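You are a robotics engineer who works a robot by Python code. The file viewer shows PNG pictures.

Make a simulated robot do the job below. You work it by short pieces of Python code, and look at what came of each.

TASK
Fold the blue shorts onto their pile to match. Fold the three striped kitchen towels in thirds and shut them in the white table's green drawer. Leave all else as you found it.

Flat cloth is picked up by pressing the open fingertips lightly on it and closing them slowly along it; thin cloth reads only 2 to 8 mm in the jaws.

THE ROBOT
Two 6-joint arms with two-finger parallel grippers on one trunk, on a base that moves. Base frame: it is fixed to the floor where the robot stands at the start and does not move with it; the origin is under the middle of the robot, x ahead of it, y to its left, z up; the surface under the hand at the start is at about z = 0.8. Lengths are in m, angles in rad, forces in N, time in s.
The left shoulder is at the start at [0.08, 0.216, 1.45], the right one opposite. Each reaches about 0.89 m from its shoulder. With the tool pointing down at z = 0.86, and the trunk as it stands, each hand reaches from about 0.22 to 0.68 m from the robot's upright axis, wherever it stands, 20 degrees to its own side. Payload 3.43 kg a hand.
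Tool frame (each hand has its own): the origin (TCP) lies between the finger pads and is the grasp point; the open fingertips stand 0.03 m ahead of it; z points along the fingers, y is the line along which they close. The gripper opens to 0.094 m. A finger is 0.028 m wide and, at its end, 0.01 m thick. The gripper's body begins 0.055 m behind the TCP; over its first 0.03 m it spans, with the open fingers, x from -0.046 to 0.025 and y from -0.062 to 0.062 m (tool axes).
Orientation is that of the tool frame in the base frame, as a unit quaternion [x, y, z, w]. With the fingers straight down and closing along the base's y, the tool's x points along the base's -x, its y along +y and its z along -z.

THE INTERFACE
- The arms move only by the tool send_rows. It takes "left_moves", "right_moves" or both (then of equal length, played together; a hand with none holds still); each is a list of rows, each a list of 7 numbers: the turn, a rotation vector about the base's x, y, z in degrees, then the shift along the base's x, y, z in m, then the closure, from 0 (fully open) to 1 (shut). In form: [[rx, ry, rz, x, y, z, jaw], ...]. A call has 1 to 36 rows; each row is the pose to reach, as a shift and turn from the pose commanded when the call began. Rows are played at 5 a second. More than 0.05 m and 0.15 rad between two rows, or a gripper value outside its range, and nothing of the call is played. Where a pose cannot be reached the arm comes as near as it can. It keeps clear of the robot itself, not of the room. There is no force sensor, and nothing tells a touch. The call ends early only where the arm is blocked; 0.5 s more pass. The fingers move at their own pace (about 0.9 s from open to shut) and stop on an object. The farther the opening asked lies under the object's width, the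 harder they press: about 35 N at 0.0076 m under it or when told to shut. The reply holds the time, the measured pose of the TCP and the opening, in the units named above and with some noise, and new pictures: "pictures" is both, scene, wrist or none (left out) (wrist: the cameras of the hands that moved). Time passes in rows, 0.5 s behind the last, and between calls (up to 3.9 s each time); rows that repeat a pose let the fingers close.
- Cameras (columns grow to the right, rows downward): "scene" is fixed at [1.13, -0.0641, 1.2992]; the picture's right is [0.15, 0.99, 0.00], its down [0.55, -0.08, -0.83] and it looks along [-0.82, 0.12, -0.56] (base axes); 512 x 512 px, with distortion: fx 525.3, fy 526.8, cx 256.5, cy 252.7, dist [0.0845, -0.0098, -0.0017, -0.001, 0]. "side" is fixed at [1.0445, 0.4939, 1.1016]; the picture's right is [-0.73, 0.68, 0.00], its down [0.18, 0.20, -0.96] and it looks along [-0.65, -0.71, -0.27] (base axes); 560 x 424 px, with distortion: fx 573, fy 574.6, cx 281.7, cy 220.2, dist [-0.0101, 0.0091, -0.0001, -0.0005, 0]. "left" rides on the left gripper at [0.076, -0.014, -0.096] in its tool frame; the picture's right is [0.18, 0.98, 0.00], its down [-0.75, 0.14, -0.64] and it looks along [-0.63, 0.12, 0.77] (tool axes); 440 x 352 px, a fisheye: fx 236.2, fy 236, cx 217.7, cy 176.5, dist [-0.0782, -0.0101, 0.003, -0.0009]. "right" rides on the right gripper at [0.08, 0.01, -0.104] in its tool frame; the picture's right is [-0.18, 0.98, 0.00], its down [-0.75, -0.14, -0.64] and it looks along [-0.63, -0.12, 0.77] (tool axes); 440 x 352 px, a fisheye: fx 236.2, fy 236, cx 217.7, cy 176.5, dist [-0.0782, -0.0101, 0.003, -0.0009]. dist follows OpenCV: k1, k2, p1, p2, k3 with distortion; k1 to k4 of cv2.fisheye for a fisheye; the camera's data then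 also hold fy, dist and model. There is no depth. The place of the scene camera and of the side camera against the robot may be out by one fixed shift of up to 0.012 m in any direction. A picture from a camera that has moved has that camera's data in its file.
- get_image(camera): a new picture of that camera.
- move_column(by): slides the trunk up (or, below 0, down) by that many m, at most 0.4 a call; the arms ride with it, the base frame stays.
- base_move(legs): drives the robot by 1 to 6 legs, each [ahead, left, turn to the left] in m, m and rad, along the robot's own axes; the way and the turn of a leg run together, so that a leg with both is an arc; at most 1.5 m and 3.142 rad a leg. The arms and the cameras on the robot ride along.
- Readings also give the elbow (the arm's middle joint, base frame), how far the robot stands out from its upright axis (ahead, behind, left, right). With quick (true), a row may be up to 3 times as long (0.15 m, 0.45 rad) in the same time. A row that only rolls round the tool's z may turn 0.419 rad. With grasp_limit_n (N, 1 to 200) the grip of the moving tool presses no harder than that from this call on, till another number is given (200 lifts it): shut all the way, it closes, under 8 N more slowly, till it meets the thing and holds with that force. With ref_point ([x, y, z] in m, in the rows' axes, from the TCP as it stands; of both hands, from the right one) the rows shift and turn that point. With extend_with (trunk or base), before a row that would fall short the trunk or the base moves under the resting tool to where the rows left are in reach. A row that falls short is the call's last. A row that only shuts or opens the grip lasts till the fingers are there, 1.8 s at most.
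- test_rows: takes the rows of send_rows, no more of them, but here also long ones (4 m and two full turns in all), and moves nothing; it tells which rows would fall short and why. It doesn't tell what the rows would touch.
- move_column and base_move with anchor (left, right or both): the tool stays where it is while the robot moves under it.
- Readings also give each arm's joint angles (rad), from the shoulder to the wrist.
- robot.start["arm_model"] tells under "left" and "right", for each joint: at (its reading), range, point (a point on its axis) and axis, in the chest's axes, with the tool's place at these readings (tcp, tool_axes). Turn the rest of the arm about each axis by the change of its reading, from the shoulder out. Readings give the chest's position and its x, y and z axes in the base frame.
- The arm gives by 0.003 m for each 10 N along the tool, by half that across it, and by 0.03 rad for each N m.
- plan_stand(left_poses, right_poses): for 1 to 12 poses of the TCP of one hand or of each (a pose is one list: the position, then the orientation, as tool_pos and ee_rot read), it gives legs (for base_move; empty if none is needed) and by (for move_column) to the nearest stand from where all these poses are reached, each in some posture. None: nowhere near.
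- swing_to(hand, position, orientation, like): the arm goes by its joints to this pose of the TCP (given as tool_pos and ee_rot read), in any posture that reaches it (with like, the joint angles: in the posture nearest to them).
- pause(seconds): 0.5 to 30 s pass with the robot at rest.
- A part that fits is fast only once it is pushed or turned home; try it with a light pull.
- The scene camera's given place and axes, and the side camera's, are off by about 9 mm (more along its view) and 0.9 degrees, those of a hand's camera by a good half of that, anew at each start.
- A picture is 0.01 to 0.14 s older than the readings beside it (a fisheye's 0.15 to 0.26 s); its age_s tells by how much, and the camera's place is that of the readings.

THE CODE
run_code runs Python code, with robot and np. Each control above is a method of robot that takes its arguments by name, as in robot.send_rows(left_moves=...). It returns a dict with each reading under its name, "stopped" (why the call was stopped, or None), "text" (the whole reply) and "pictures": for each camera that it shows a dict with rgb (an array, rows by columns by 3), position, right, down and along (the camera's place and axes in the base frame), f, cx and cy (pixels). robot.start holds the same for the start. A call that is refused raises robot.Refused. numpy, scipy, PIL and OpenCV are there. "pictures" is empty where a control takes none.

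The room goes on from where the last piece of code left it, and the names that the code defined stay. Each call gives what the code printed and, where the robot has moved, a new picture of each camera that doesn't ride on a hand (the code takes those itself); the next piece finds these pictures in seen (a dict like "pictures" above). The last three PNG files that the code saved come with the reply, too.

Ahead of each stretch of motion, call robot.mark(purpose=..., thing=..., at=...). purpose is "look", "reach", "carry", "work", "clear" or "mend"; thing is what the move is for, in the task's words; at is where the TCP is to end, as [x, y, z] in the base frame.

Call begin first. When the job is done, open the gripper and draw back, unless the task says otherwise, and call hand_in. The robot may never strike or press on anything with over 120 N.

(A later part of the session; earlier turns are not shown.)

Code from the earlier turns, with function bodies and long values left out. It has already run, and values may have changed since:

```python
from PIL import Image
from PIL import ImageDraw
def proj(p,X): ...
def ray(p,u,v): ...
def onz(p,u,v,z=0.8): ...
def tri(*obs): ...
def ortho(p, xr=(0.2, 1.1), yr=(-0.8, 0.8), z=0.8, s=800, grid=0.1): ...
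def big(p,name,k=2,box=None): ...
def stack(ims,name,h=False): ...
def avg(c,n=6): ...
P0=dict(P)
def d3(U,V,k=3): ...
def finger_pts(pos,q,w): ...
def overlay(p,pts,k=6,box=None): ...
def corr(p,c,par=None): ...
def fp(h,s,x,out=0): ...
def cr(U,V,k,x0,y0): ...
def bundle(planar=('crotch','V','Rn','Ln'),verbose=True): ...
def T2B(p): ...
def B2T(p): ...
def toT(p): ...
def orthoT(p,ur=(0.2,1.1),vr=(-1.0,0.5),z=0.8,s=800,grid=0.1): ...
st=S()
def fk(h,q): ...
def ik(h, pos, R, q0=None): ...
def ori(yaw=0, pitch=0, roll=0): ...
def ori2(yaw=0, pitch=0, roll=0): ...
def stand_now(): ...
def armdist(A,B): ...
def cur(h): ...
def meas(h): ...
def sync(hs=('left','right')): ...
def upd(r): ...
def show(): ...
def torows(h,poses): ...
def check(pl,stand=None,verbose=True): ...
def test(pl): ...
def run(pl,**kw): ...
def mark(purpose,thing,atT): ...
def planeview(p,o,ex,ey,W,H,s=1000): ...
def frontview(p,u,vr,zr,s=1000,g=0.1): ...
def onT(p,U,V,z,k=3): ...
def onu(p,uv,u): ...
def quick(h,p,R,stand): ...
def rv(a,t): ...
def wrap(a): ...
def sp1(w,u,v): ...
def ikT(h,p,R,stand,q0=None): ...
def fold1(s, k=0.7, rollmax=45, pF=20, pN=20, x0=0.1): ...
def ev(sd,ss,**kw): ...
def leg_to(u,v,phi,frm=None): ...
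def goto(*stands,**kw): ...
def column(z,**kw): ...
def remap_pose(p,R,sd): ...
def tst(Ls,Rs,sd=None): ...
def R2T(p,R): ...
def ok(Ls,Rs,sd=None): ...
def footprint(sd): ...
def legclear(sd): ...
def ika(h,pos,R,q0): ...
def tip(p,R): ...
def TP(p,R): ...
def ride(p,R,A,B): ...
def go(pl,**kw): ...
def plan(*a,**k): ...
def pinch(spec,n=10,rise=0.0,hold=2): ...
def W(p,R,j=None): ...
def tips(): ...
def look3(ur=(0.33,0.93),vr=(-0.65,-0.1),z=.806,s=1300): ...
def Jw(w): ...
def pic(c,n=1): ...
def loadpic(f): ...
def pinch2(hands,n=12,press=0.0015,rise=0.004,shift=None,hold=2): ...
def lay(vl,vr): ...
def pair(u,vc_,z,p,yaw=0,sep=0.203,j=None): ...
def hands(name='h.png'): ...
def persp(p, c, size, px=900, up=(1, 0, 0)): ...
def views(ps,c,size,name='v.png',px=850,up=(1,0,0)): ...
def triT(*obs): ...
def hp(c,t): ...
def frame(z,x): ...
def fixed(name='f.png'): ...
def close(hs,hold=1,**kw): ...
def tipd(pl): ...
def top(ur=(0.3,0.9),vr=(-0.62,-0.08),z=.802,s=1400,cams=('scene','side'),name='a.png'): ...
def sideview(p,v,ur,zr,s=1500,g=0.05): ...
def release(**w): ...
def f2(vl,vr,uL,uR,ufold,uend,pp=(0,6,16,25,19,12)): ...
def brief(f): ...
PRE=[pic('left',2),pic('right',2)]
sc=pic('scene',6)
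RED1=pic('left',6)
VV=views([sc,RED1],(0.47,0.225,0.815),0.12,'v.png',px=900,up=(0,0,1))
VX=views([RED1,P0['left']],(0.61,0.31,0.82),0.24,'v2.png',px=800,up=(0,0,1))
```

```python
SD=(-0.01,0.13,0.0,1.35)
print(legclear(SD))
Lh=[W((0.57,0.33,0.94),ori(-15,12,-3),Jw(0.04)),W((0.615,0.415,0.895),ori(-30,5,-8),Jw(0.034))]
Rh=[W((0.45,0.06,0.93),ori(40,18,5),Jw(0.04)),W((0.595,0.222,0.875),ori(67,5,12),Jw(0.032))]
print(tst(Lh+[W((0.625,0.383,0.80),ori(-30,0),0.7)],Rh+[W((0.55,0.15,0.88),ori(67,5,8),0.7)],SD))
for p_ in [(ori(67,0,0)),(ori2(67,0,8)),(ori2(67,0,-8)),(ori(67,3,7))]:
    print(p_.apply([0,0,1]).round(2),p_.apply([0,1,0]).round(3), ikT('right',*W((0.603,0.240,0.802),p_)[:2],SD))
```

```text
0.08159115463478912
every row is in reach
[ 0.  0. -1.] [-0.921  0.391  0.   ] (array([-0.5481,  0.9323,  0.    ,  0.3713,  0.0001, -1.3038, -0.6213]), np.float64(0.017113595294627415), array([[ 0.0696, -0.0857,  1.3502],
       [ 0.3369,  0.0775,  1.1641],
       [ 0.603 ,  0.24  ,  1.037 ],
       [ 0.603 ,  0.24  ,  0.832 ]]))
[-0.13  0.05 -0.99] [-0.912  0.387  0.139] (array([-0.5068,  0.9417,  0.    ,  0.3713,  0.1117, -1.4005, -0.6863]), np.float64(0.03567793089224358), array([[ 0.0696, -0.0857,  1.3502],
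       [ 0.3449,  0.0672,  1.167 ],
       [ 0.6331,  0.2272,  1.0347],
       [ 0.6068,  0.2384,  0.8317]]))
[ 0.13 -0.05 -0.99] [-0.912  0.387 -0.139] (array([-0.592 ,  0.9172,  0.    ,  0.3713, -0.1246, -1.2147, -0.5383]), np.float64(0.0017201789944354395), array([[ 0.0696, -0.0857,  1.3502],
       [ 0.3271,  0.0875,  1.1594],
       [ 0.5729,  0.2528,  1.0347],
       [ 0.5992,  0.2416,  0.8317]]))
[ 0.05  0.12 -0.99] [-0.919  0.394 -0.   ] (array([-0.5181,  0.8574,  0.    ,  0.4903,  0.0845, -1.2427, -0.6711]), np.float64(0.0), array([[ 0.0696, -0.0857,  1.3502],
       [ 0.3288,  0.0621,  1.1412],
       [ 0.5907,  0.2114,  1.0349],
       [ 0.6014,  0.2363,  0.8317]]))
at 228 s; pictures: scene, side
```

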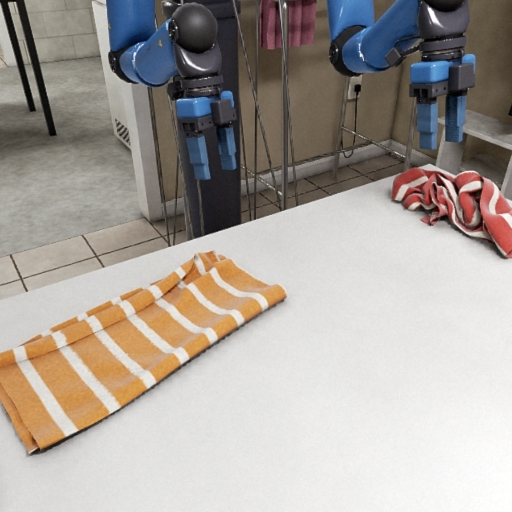

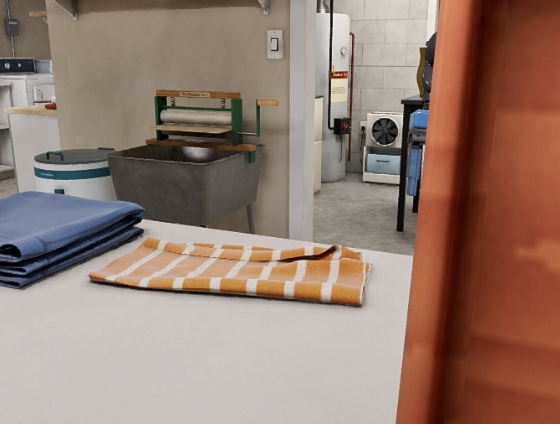

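```python
mark('reach','red kitchen towel',(0.60,0.23,0.90))
goto((0.015,0.13,0.0))
Lh=[W((0.59,0.33,0.935),ori(-15,12,-3),Jw(0.04)),W((0.615,0.410,0.885),ori(-30,3,-6),Jw(0.034))]
Rh=[W((0.48,0.05,0.91),ori(40,16,5),Jw(0.04)),W((0.597,0.222,0.878),ori(67,5,12),Jw(0.030))]
pl=plan(L=Lh,R=Rh,v=0.2,w=0.7); check(pl)
go(pl); tips(); hands()
ps=[pic('left',4),pic('right',4)]
VC_=views([ps[0],P0['left'],RED1],(0.63,0.375,0.812),0.12,'v.png',px=620,up=(0,0,1))
VD_=views([ps[1],P0['left'],ps[0]],(0.605,0.245,0.812),0.12,'v2.png',px=620,up=(0,0,1))
```

```text
[[0.10699767406408431, 0.011651273689521352, -0.012514587635420795]] None
t 229.7 stopped None stand [ 0.0173  0.1286 -0.257   1.3498]
left T [0.5622 0.2212 0.9735] err [0. 0. 0.] rot err 0.0 w 0.0498 q [-0.29  0.33  0.    1.86 -0.07 -1.96  0.24]
right T [ 0.3389 -0.0882  0.9133] err [0. 0. 0.] rot err 0.0 w 0.0597 q [ 0.   -0.4   0.    2.44 -0.   -1.8  -0.36]
rows 13 ik err [0. 0.] at [0 0] arm dist 0.198 at 12 elbow z 0.986 dq 0.17 
  end q {'left': array([ 0.18,  0.48,  0.  ,  1.43,  0.12, -1.88, -0.66]), 'right': array([-0.5 ,  0.58,  0.  ,  1.23,  0.14, -1.63, -0.64])}
every row is in reach
t 233.6 stopped None stand [ 0.0172  0.1285 -0.257   1.3498]
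left T [0.6137 0.4131 0.9158] err [ 0.0003 -0.      0.001 ] rot err 0.1 w 0.0334 q [ 0.18  0.48  0.    1.43  0.12 -1.88 -0.66]
right T [0.5942 0.2153 0.907 ] err [-0.0002 -0.0005 -0.0002] rot err 0.2 w 0.0296 q [-0.5   0.57  0.    1.24  0.14 -1.63 -0.64]
left tip [0.6153 0.41   0.886 ] z [ 0.0511 -0.1034 -0.9933] y [ 0.5     0.8636 -0.0642]
right tip [0.5969 0.2215 0.8778] z [ 0.0907  0.2072 -0.9741] y [-0.9165  0.4    -0.0003]
at 234 s; pictures: scene, side, h.png, v.png, v2.png
```

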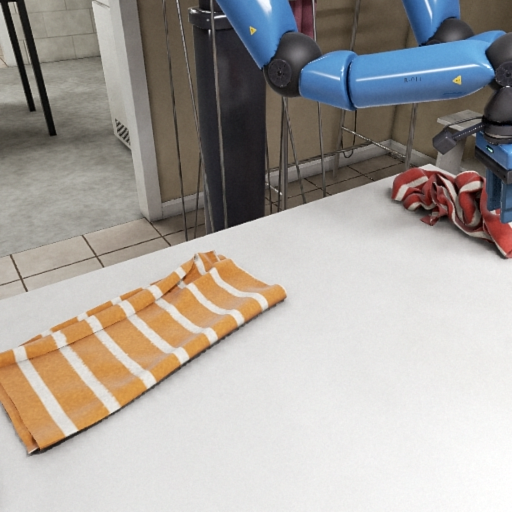

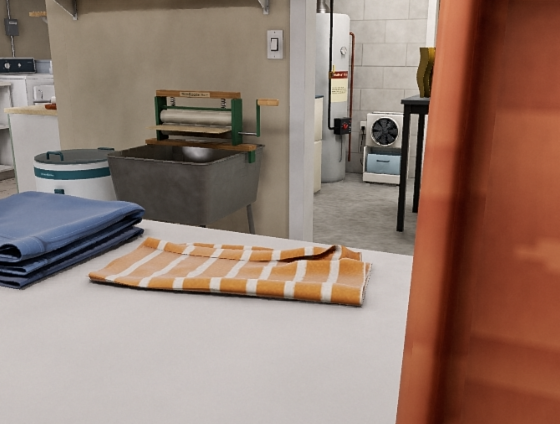

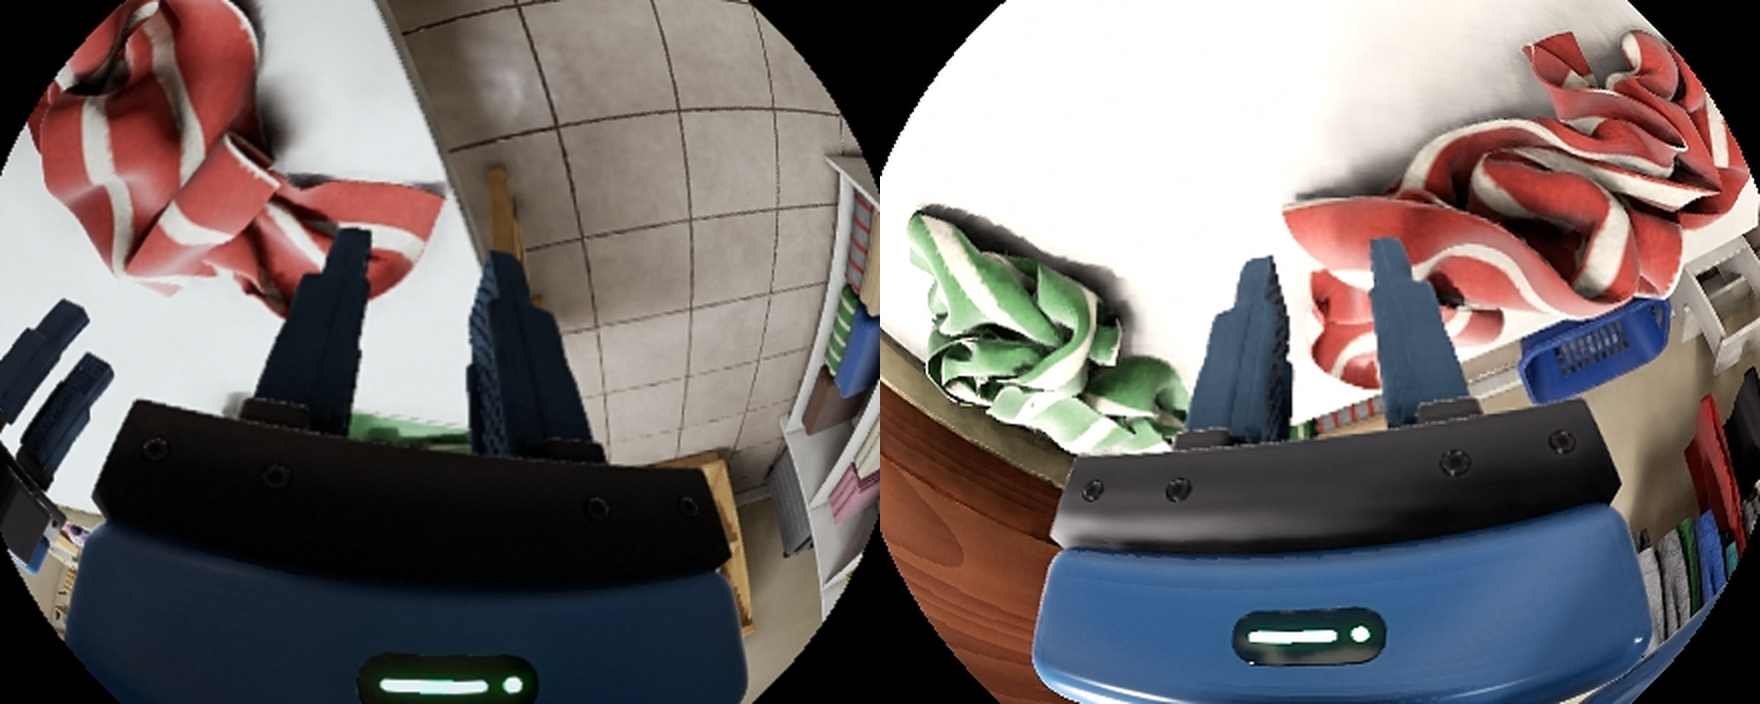

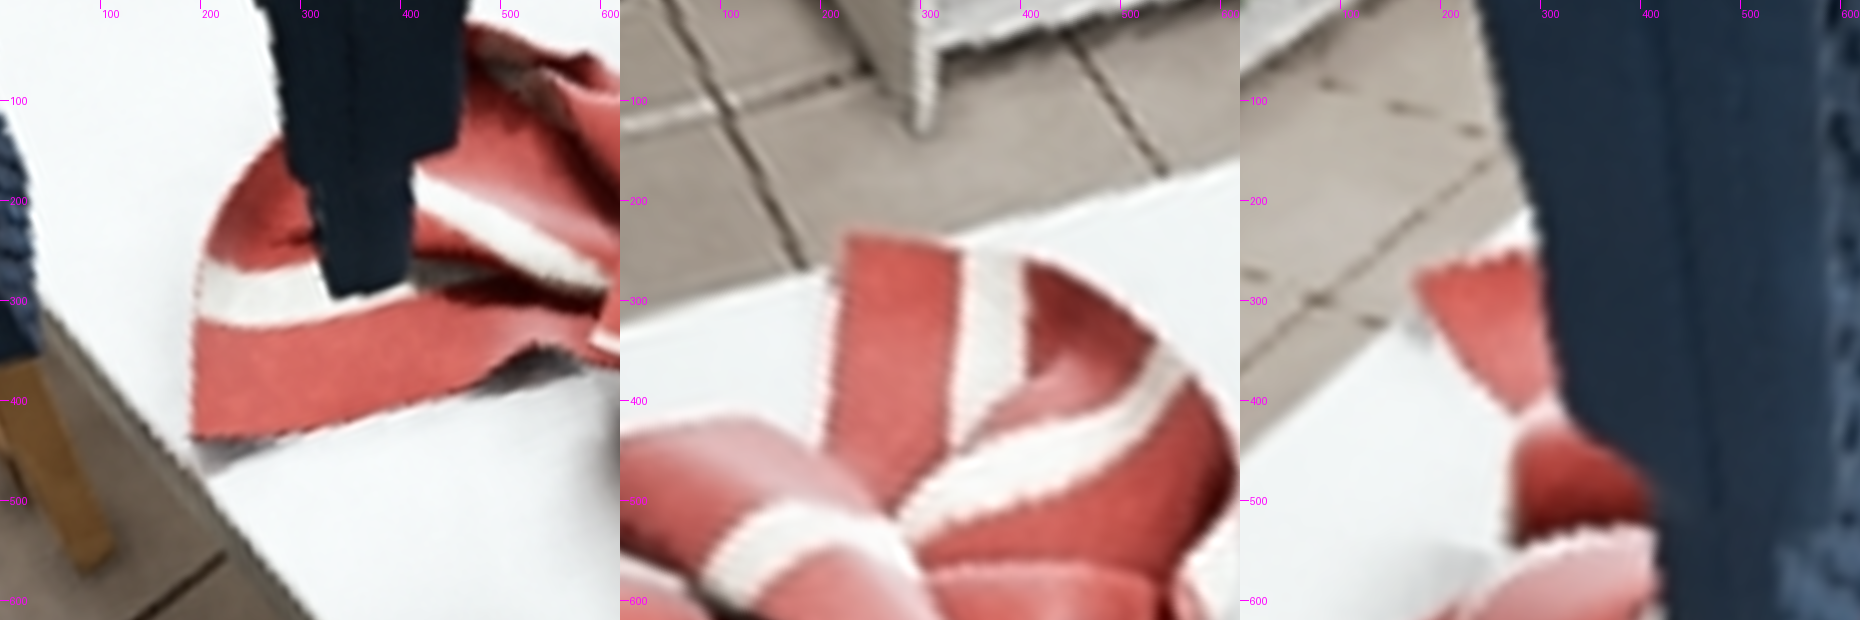

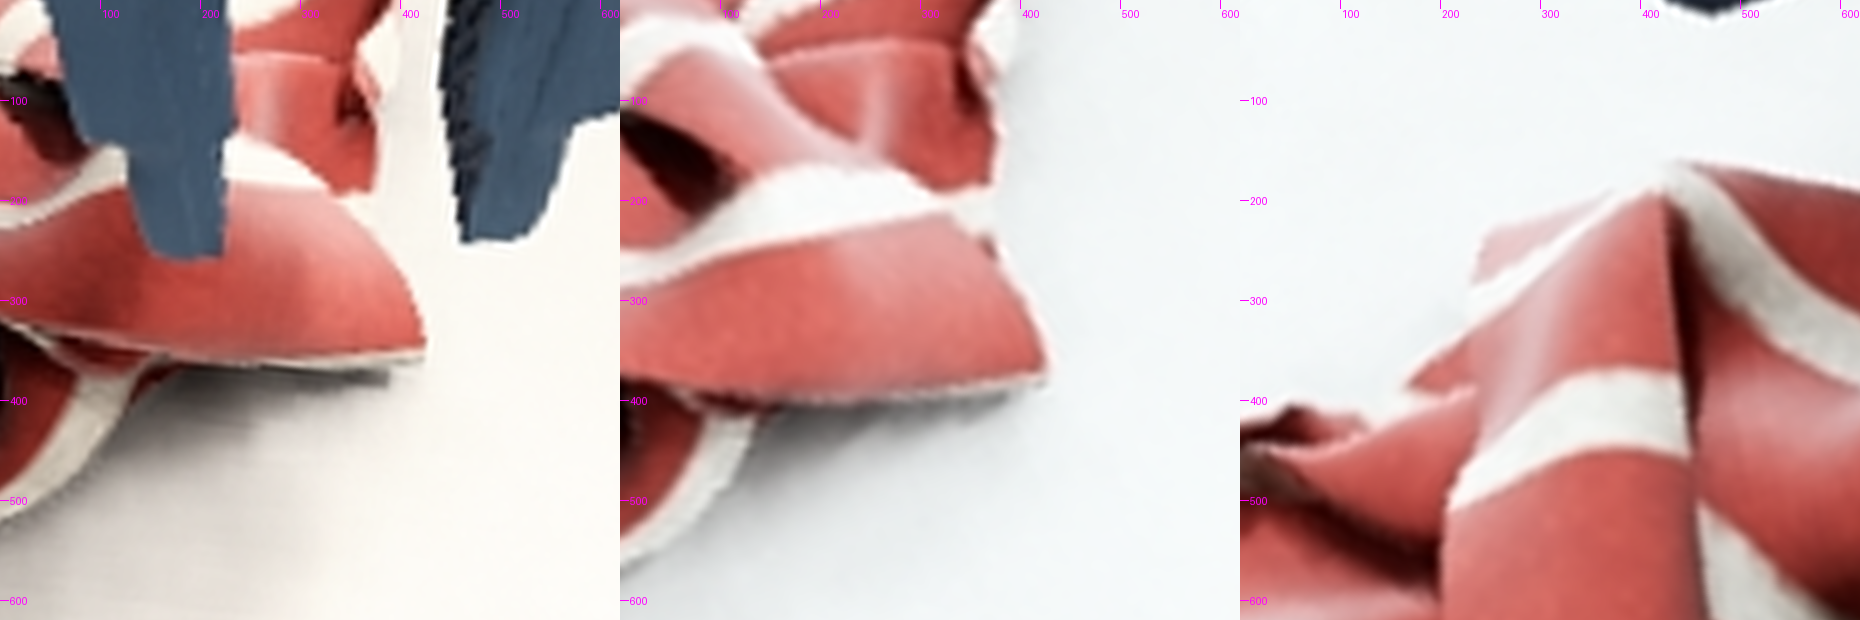

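```python
print('C',triT((VC_[0],192,437),(VC_[1],227,234),(VC_[2],172,272)))
print('C stripe edge1',triT((VC_[0],198,315),(VC_[1],342,243)))
print('C stripe edge2',triT((VC_[0],207,255),(VC_[1],405,256)))
print('D',triT((VD_[0],427,358),(VD_[1],428,380)))
print('D stripe1',triT((VD_[0],336,193),(VD_[1],330,213)))
print('under',triT((VD_[0],373,192),(VD_[1],375,187),(VD_[2],165,385)))
sc=pic('scene',3)
stack([orthoT(ps[0],(0.56,0.70),(0.30,0.44),0.806,5000,0.01),orthoT(ps[1],(0.54,0.68),(0.18,0.32),0.812,5000,0.01)],'a.png',True)
```

```text
C (array([0.6255, 0.4066, 0.8089]), [0.0017, 0.0019, 0.0029])
C stripe edge1 (array([0.6437, 0.3918, 0.8106]), [0.0, 0.0])
C stripe edge2 (array([0.6532, 0.3823, 0.8118]), [0.0001, 0.0001])
D (array([0.6064, 0.2079, 0.8423]), [0.0003, 0.0003])
D stripe1 (array([0.6092, 0.2442, 0.8437]), [0.0004, 0.0004])
under (array([0.6306, 0.2669, 0.8076]), [0.0028, 0.0022, 0.0042])
at 234 s; pictures: a.png
```

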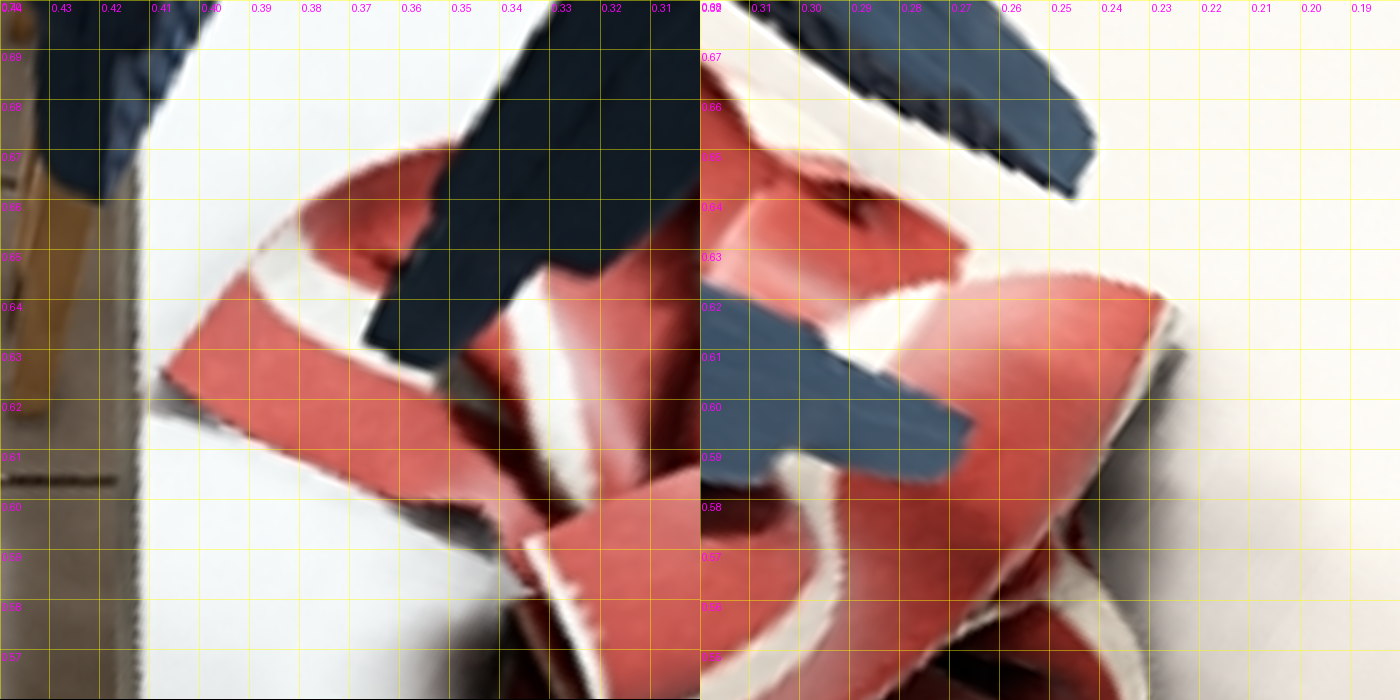

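```python
print('D',triT((VD_[0],427,358),(VX[0],687,462)))
mark('reach','red kitchen towel',(0.61,0.232,0.835))
Lh=[W((0.631,0.390,0.84),ori(-33,0,-1),Jw(0.032)),W((0.631,0.387,0.8022),ori(-33,0,0),Jw(0.032))]
Rh=[W((0.611,0.233,0.845),ori(63,5,10),Jw(0.033)),W((0.612,0.237,0.8065),ori(63,4.5,9),Jw(0.033))]
pl=plan(L=Lh,R=Rh,v=0.08); check(pl)
go(pl); tips(); hands()
```

```text
D (array([0.6183, 0.2238, 0.8163]), [0.0015, 0.0015])
rows 9 ik err [0. 0.] at [0 0] arm dist 0.156 at 8 elbow z 1.047 dq 0.07 
  end q {'left': array([ 0.09,  0.53,  0.  ,  1.09,  0.  , -1.63, -0.66]), 'right': array([-0.53,  0.69,  0.  ,  0.81,  0.1 , -1.36, -0.58])}
every row is in reach
t 236.1 stopped None stand [ 0.0172  0.1285 -0.257   1.3498]
left T [0.6313 0.387  0.8339] err [ 0.0003 -0.      0.0017] rot err 0.2 w 0.0315 q [ 0.08  0.53  0.    1.1   0.   -1.64 -0.65]
right T [0.6098 0.2319 0.837 ] err [ 0.0002 -0.0004  0.001 ] rot err 0.3 w 0.0327 q [-0.52  0.69  0.    0.83  0.1  -1.37 -0.59]
left tip [0.6312 0.3869 0.8039] z [-0.0027 -0.0008 -1.    ] y [ 0.5461  0.8377 -0.0022]
right tip [0.6122 0.2367 0.8075] z [ 0.08    0.16   -0.9839] y [-0.888   0.4599  0.0026]
at 236 s; pictures: scene, side, h.png
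```

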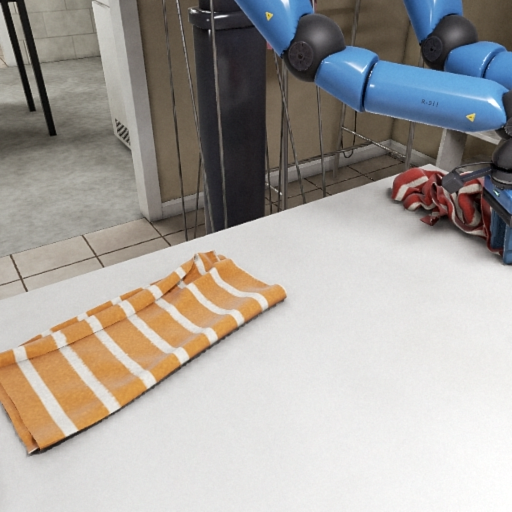

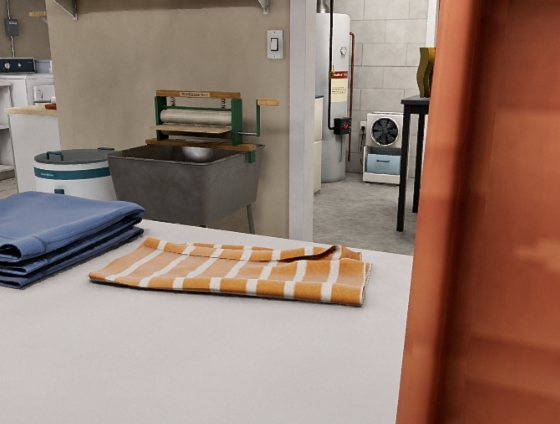

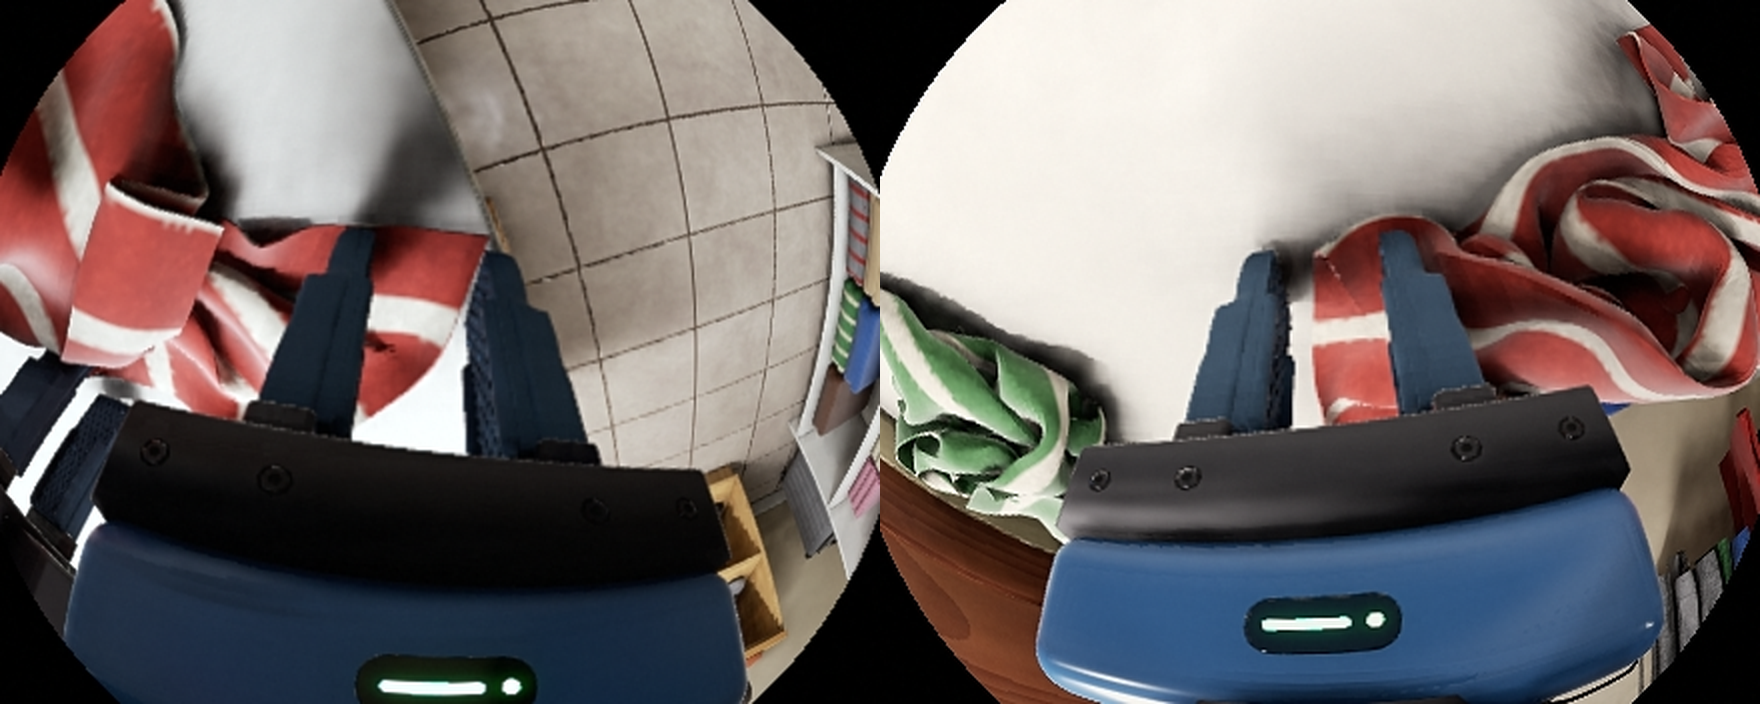

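```python
ps=[pic('left',4),pic('right',6)]
def tipbox(p,h,im,k,box):
    d=ImageDraw.Draw(im); pos,R_=meas(h)[:2]; w=st.r[h+'_width']; pT=toT(p)
    for s_ in (-1,1):
        q=[pos+R_.apply([x,s_*y,0.03]) for x,y in ((-.014,w/2),(.014,w/2),(.014,w/2+.01),(-.014,w/2+.01),(-.014,w/2))]
        uv=(proj(pT,np.array(q))+0.5-np.array(box[:2]))*k
        d.line([tuple(x) for x in uv],fill=(0,255,0))
    return im
def crop(p,box,k):
    return Image.fromarray(p['rgb']).crop(box).resize(((box[2]-box[0])*k,(box[3]-box[1])*k),Image.BICUBIC)
bx=(160,90,300,220)
stack([tipbox(ps[0],'left',crop(ps[0],(130,90,270,220),6),6,(130,90,270,220)),tipbox(ps[1],'right',crop(ps[1],bx,6),6,bx)],'a.png',True)
```

```text
at 236 s; pictures: a.png
```

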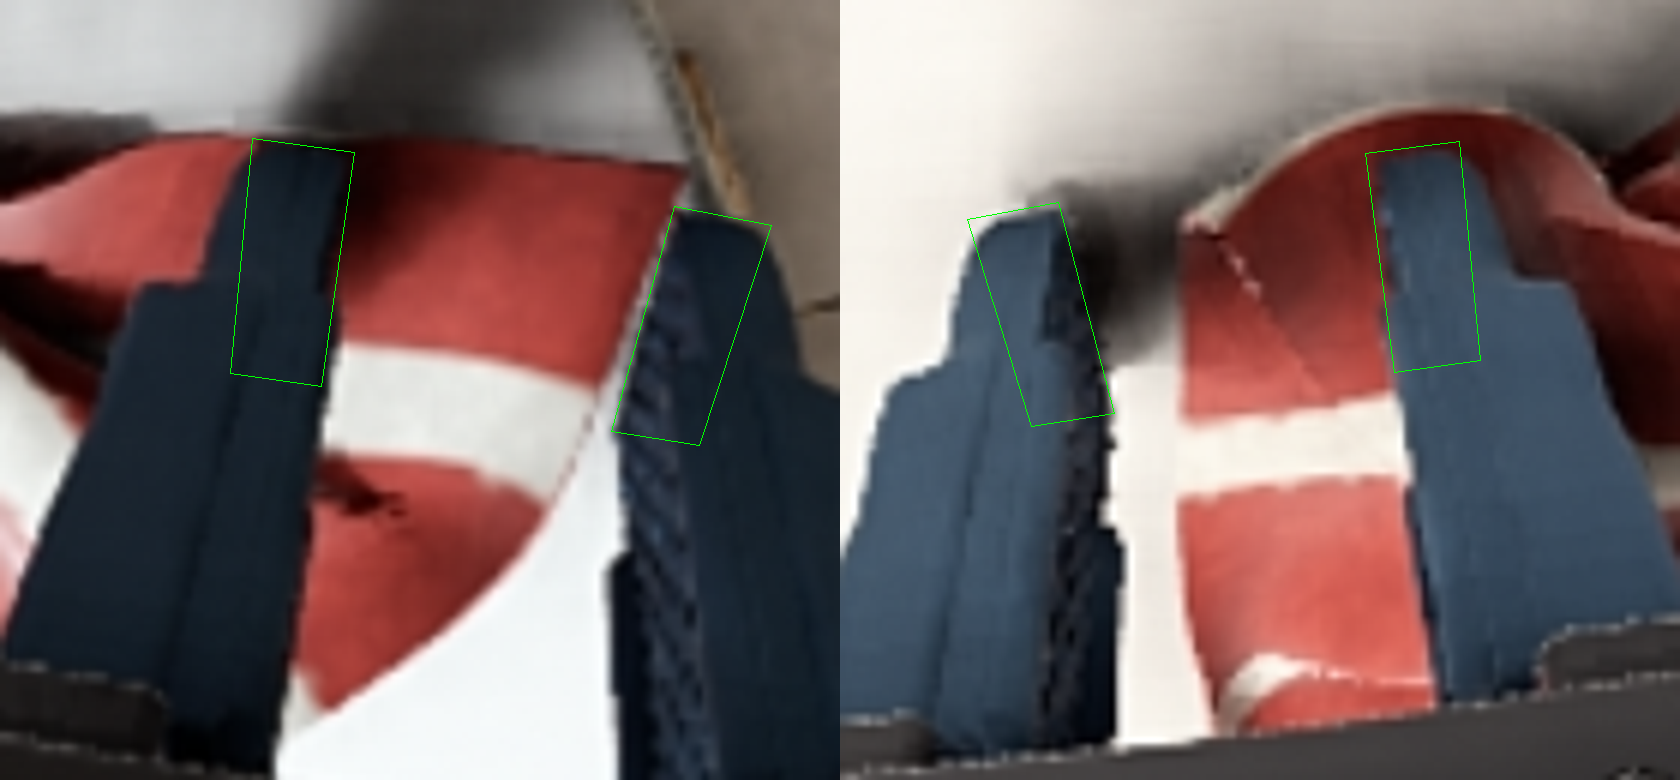

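```python
run(pinch2(['left'],n=9,press=0.0,rise=0.004,hold=2))
print(st.r['left_width'])
if st.r['left_width']>0.0008:
    mark('work','red kitchen towel',(0.645,0.495,0.865))
    pR,RR_=cur('right')[:2]
    Lh=[W((0.634,0.405,0.822),ori(-36,0,0)),W((0.645,0.495,0.835),ori(-55,3,0))]
    Rh=[(pR+[0,0,0.004],RR_,None),(pR+[0,0,0.004],RR_,None)]
    go(plan(L=Lh,R=Rh,v=0.08)); tips()
hands()
ps=[pic('left',4),pic('right',6)]
bx=(130,80,330,230)
stack([tipbox(ps[1],'right',crop(ps[1],bx,6),6,bx)],'a.png',True)
```

```text
t 240.5 stopped None stand [ 0.0172  0.1285 -0.257   1.3498]
left T [0.6309 0.3869 0.8372] err [-0.0001 -0.0001  0.001 ] rot err 0.2 w 0.0015 q [ 0.08  0.53  0.    1.12  0.   -1.65 -0.66]
right T [0.6097 0.232  0.8369] err [ 0.0001 -0.0004  0.0009] rot err 0.3 w 0.0327 q [-0.52  0.69  0.    0.83  0.1  -1.37 -0.58]
0.0015
every row is in reach
t 243.0 stopped None stand [ 0.0172  0.1285 -0.257   1.3498]
left T [0.6433 0.4948 0.866 ] err [-0.0001 -0.0002  0.001 ] rot err 0.2 w 0.0015 q [ 0.28  0.6   0.    1.08  0.01 -1.64 -1.23]
right T [0.6096 0.2317 0.8401] err [-0.     -0.0006  0.0001] rot err 0.3 w 0.0327 q [-0.52  0.68  0.    0.85  0.1  -1.38 -0.58]
left tip [0.6448 0.4947 0.836 ] z [ 0.05   -0.0018 -0.9987] y [0.8176 0.5744 0.0398]
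right tip [0.612  0.2365 0.8106] z [ 0.08    0.16   -0.9839] y [-0.888   0.4599  0.0026]
at 243 s; pictures: scene, side, h.png, a.png
```

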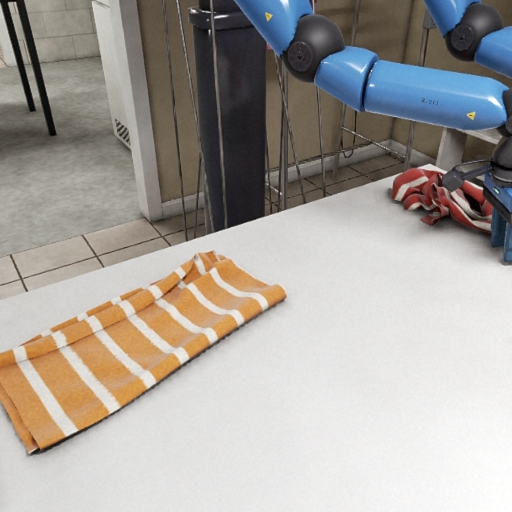

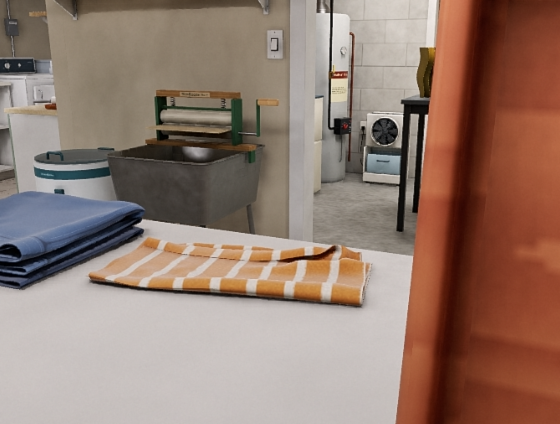

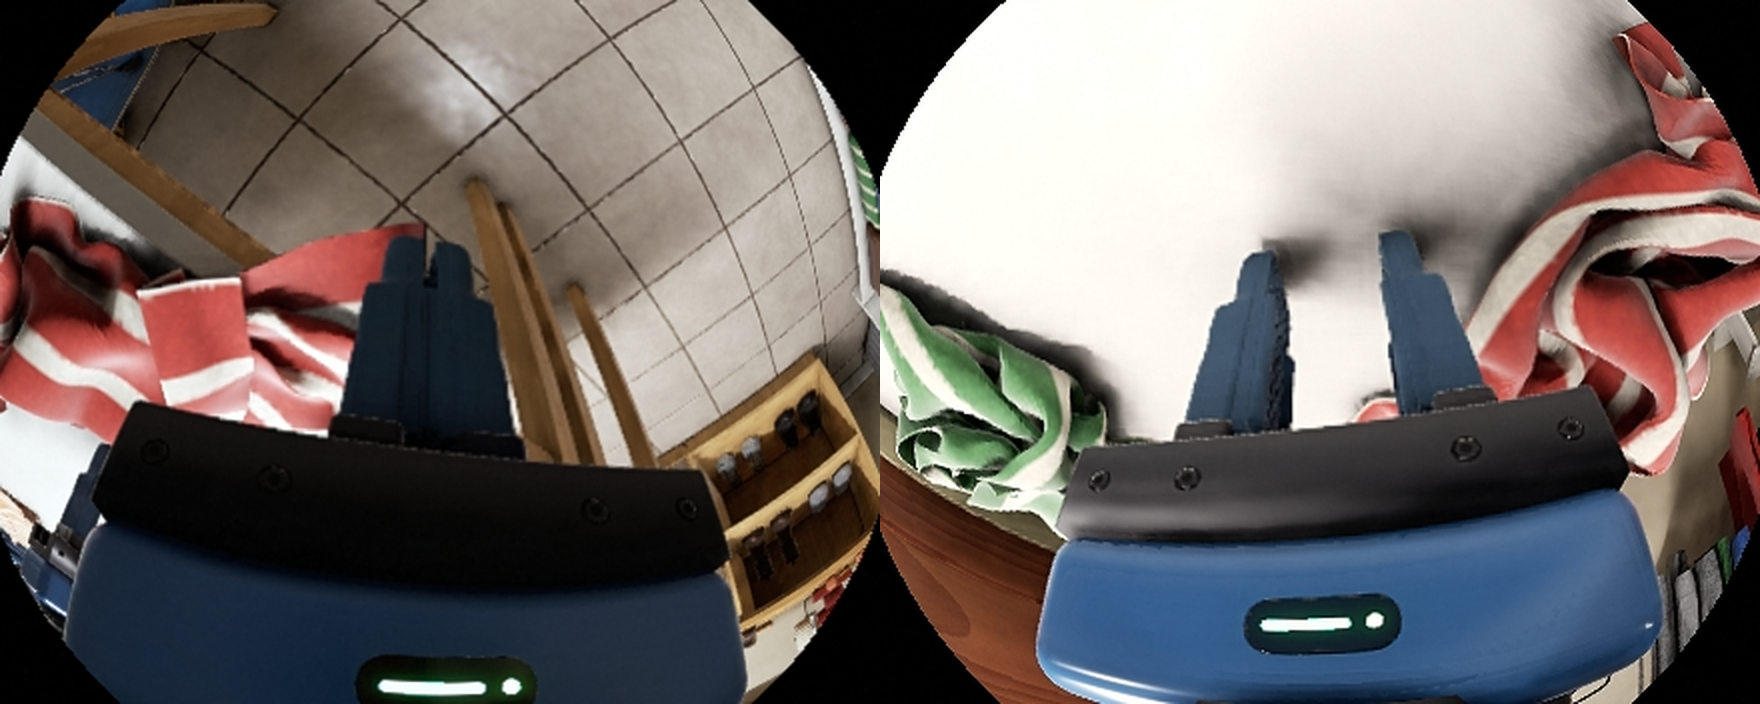

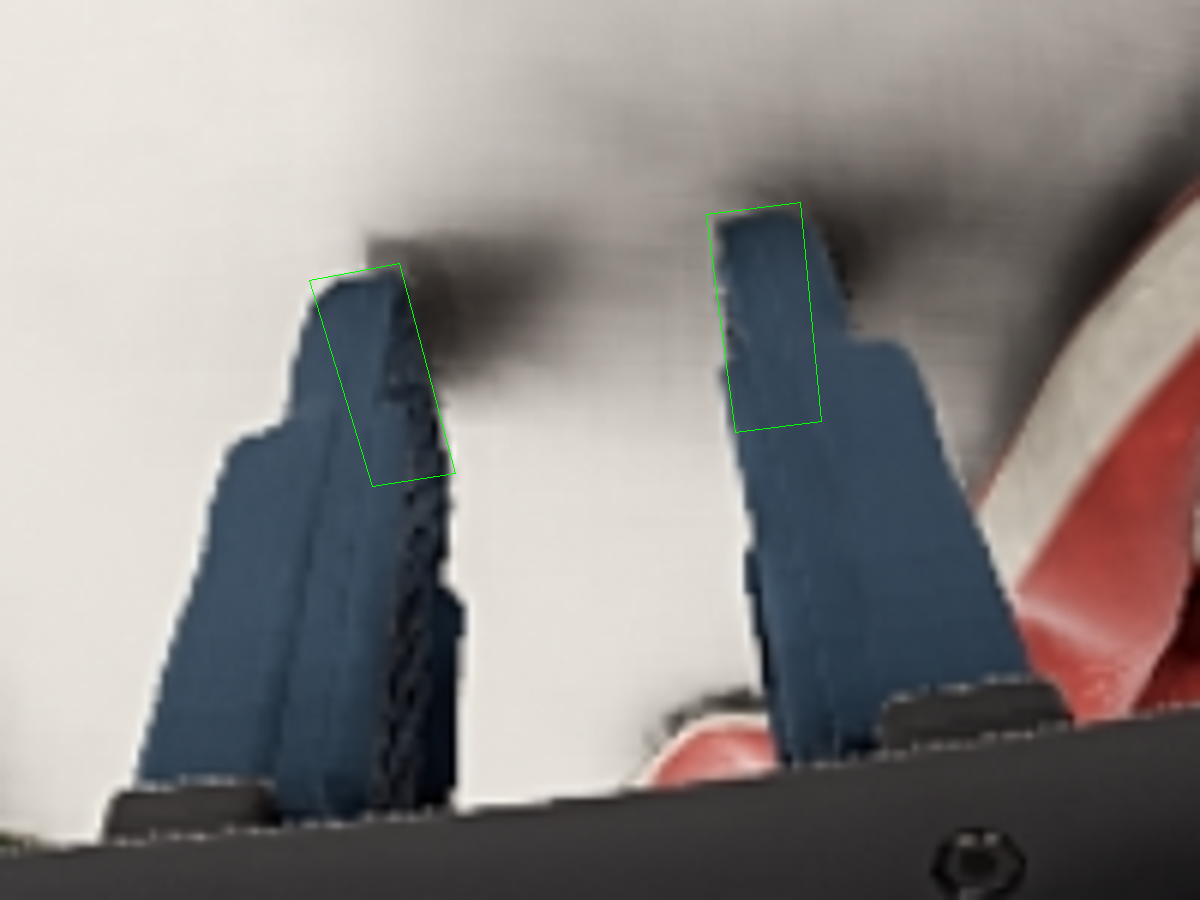

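```python
S0=stand_now(); SH=(S0[0],S0[1],S0[2],1.50)
def qs(h,ws_,sd):
    q0=None
    for a_ in ws_:
        out=ikT(h,a_[0],a_[1],sd,q0); q0=out[0]; print(h,tip(a_[0],a_[1]).round(3) if False else (a_[0]+a_[1].apply([0,0,.03])).round(3),np.round(out[0],2),round(float(out[1]),3),'elbow',out[2][1].round(2))
vl,vr=0.29,-0.03
lay_=[(0.72,1.37,60),(0.69,1.30,52),(0.55,1.17,38),(0.42,1.05,24),(0.325,0.96,12),(0.42,0.89,3),(0.52,0.812,-10)]
qs('left',[W((0.62,0.04,1.43),ori(-90,62))]+[W((u,vl,z),ori(-90,p)) for u,z,p in lay_],SH)
qs('right',[W((0.50,0.0,1.10),ori(0,90)),W((0.62,0.03,1.10),ori(0,90))]+[W((u,vr,z),ori(90,p)) for u,z,p in lay_],SH)
for X in [(0.62,0.04,1.1),(0.60,0.08,1.1),(0.65,0.04,1.1)]: print(X,proj(toT(sc),np.array(X)).round())
```

```text
left [0.62 0.04 1.43] [-0.76  0.76  0.    1.97 -0.67 -1.75 -1.29] 0.0 elbow [0.3  0.15 1.26]
left [0.72 0.29 1.37] [-0.12  0.61  0.    2.03 -0.11 -1.6  -1.51] 0.0 elbow [0.33 0.31 1.23]
left [0.69 0.29 1.3 ] [-0.13  0.5   0.    2.06 -0.1  -1.66 -1.5 ] 0.0 elbow [0.3  0.32 1.2 ]
left [0.55 0.29 1.17] [-0.17  0.1   0.    2.31 -0.11 -1.75 -1.45] 0.0 elbow [0.17 0.33 1.14]
left [0.42 0.29 1.05] [-0.23 -0.27  0.    2.36 -0.09 -1.67 -1.37] 0.0 elbow [0.04 0.36 1.14]
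left [0.325 0.29  0.96 ] [-0.29 -0.47  0.    2.25 -0.06 -1.58 -1.28] 0.0 elbow [-0.03  0.38  1.16]
left [0.42 0.29 0.89] [-0.17 -0.12  0.    1.77 -0.01 -1.6  -1.4 ] 0.0 elbow [0.09 0.34 1.14]
left [0.52  0.29  0.812] [-0.11  0.41  0.    0.83  0.02 -1.41 -1.46] 0.0 elbow [0.27 0.32 1.18]
right [0.5 0.  1.1] [-0.48 -0.45  0.    1.95 -1.7  -0.48  1.71] 0.0 elbow [-0.01 -0.14  1.16]
right [0.62 0.03 1.1 ] [-0.39 -0.12  0.    1.69 -1.56 -0.39  1.56] 0.0 elbow [ 0.09 -0.09  1.14]
right [ 0.72 -0.03  1.37] [-0.14  0.62  0.    2.02 -0.12 -1.6  -1.51] 0.0 elbow [ 0.33 -0.05  1.23]
right [ 0.69 -0.03  1.3 ] [-0.14  0.5   0.    2.05 -0.11 -1.65 -1.49] 0.0 elbow [ 0.3  -0.06  1.2 ]
right [ 0.55 -0.03  1.17] [-0.19  0.11  0.    2.3  -0.11 -1.75 -1.45] 0.0 elbow [ 0.17 -0.07  1.14]
right [ 0.42 -0.03  1.05] [-0.25 -0.26  0.    2.35 -0.1  -1.68 -1.36] 0.0 elbow [ 0.04 -0.1   1.14]
right [ 0.325 -0.03   0.96 ] [-0.31 -0.46  0.    2.25 -0.06 -1.58 -1.27] 0.0 elbow [-0.03 -0.13  1.16]
right [ 0.42 -0.03  0.89] [-0.19 -0.11  0.    1.76 -0.01 -1.6  -1.39] 0.0 elbow [ 0.09 -0.09  1.14]
right [ 0.52  -0.03   0.812] [-0.13  0.42  0.    0.81  0.02 -1.4  -1.45] 0.0 elbow [ 0.28 -0.07  1.18]
(0.62, 0.04, 1.1) [470.  95.]
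(0.6, 0.08, 1.1) [479.  84.]
(0.65, 0.04, 1.1) [492. 102.]
at 243 s; pictures: none, as the robot has not moved
```

```python
mark('carry','red kitchen towel',(0.585,0.05,1.44))
Lh=[W((0.635,0.43,0.90),ori(-68,12)),W((0.62,0.31,1.03),ori(-85,31)),W((0.615,0.17,1.17),ori(-90,49)),W((0.61,0.05,1.28),ori(-90,63))]
Rh=[W((0.59,0.16,0.865),ori(50,12,5)),W((0.53,0.04,0.91),ori(28,35)),W((0.48,-0.02,0.94),ori(10,55)),W((0.45,-0.04,0.955),ori(0,68),Jw(0.034))]
pl=plan(L=Lh,R=Rh,v=0.18,w=0.7); check(pl)
if go(pl) is not False:
    column(1.50)
tips(); fixed(); hands()
```

```text
rows 21 ik err [0. 0.] at [0 0] arm dist 0.212 at 20 elbow z 0.986 dq 0.19 
  end q {'left': array([-0.77,  0.73,  0.  ,  2.03, -0.68, -1.76, -1.31]), 'right': array([-0.34, -0.6 ,  0.  ,  2.33, -0.54, -0.63,  0.58])}
every row is in reach
t 248.0 stopped None stand [ 0.0172  0.1285 -0.3716  1.3498]
left T [0.5833 0.0498 1.2952] err [-0.     -0.0002  0.0016] rot err 0.2 w 0.0015 q [-0.77  0.74  0.    2.02 -0.68 -1.76 -1.3 ]
right T [ 0.422  -0.0401  0.9661] err [-0.0002 -0.0001 -0.0001] rot err 0.2 w 0.0365 q [-0.33 -0.61  0.    2.33 -0.53 -0.62  0.57]
t 250.7 stopped None stand [ 0.0172  0.1285 -0.257   1.4999]
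left T [0.5836 0.05   1.4442] err [0. 0. 0.] rot err 0.0 w 0.0015 q [-0.77  0.74  0.    2.02 -0.68 -1.76 -1.3 ]
right T [ 0.4223 -0.0402  1.1161] err [0. 0. 0.] rot err 0.0 w 0.0334 q [-0.33 -0.61  0.    2.33 -0.53 -0.62  0.57]
left tip [0.6103 0.05   1.4305] z [ 0.8899 -0.0014 -0.4561] y [0.4561 0.0033 0.8899]
right tip [ 0.4501 -0.0402  1.105 ] z [ 0.9285  0.0004 -0.3714] y [-0.0003  1.      0.0005]
at 253 s; pictures: scene, side, f.png, h.png
```

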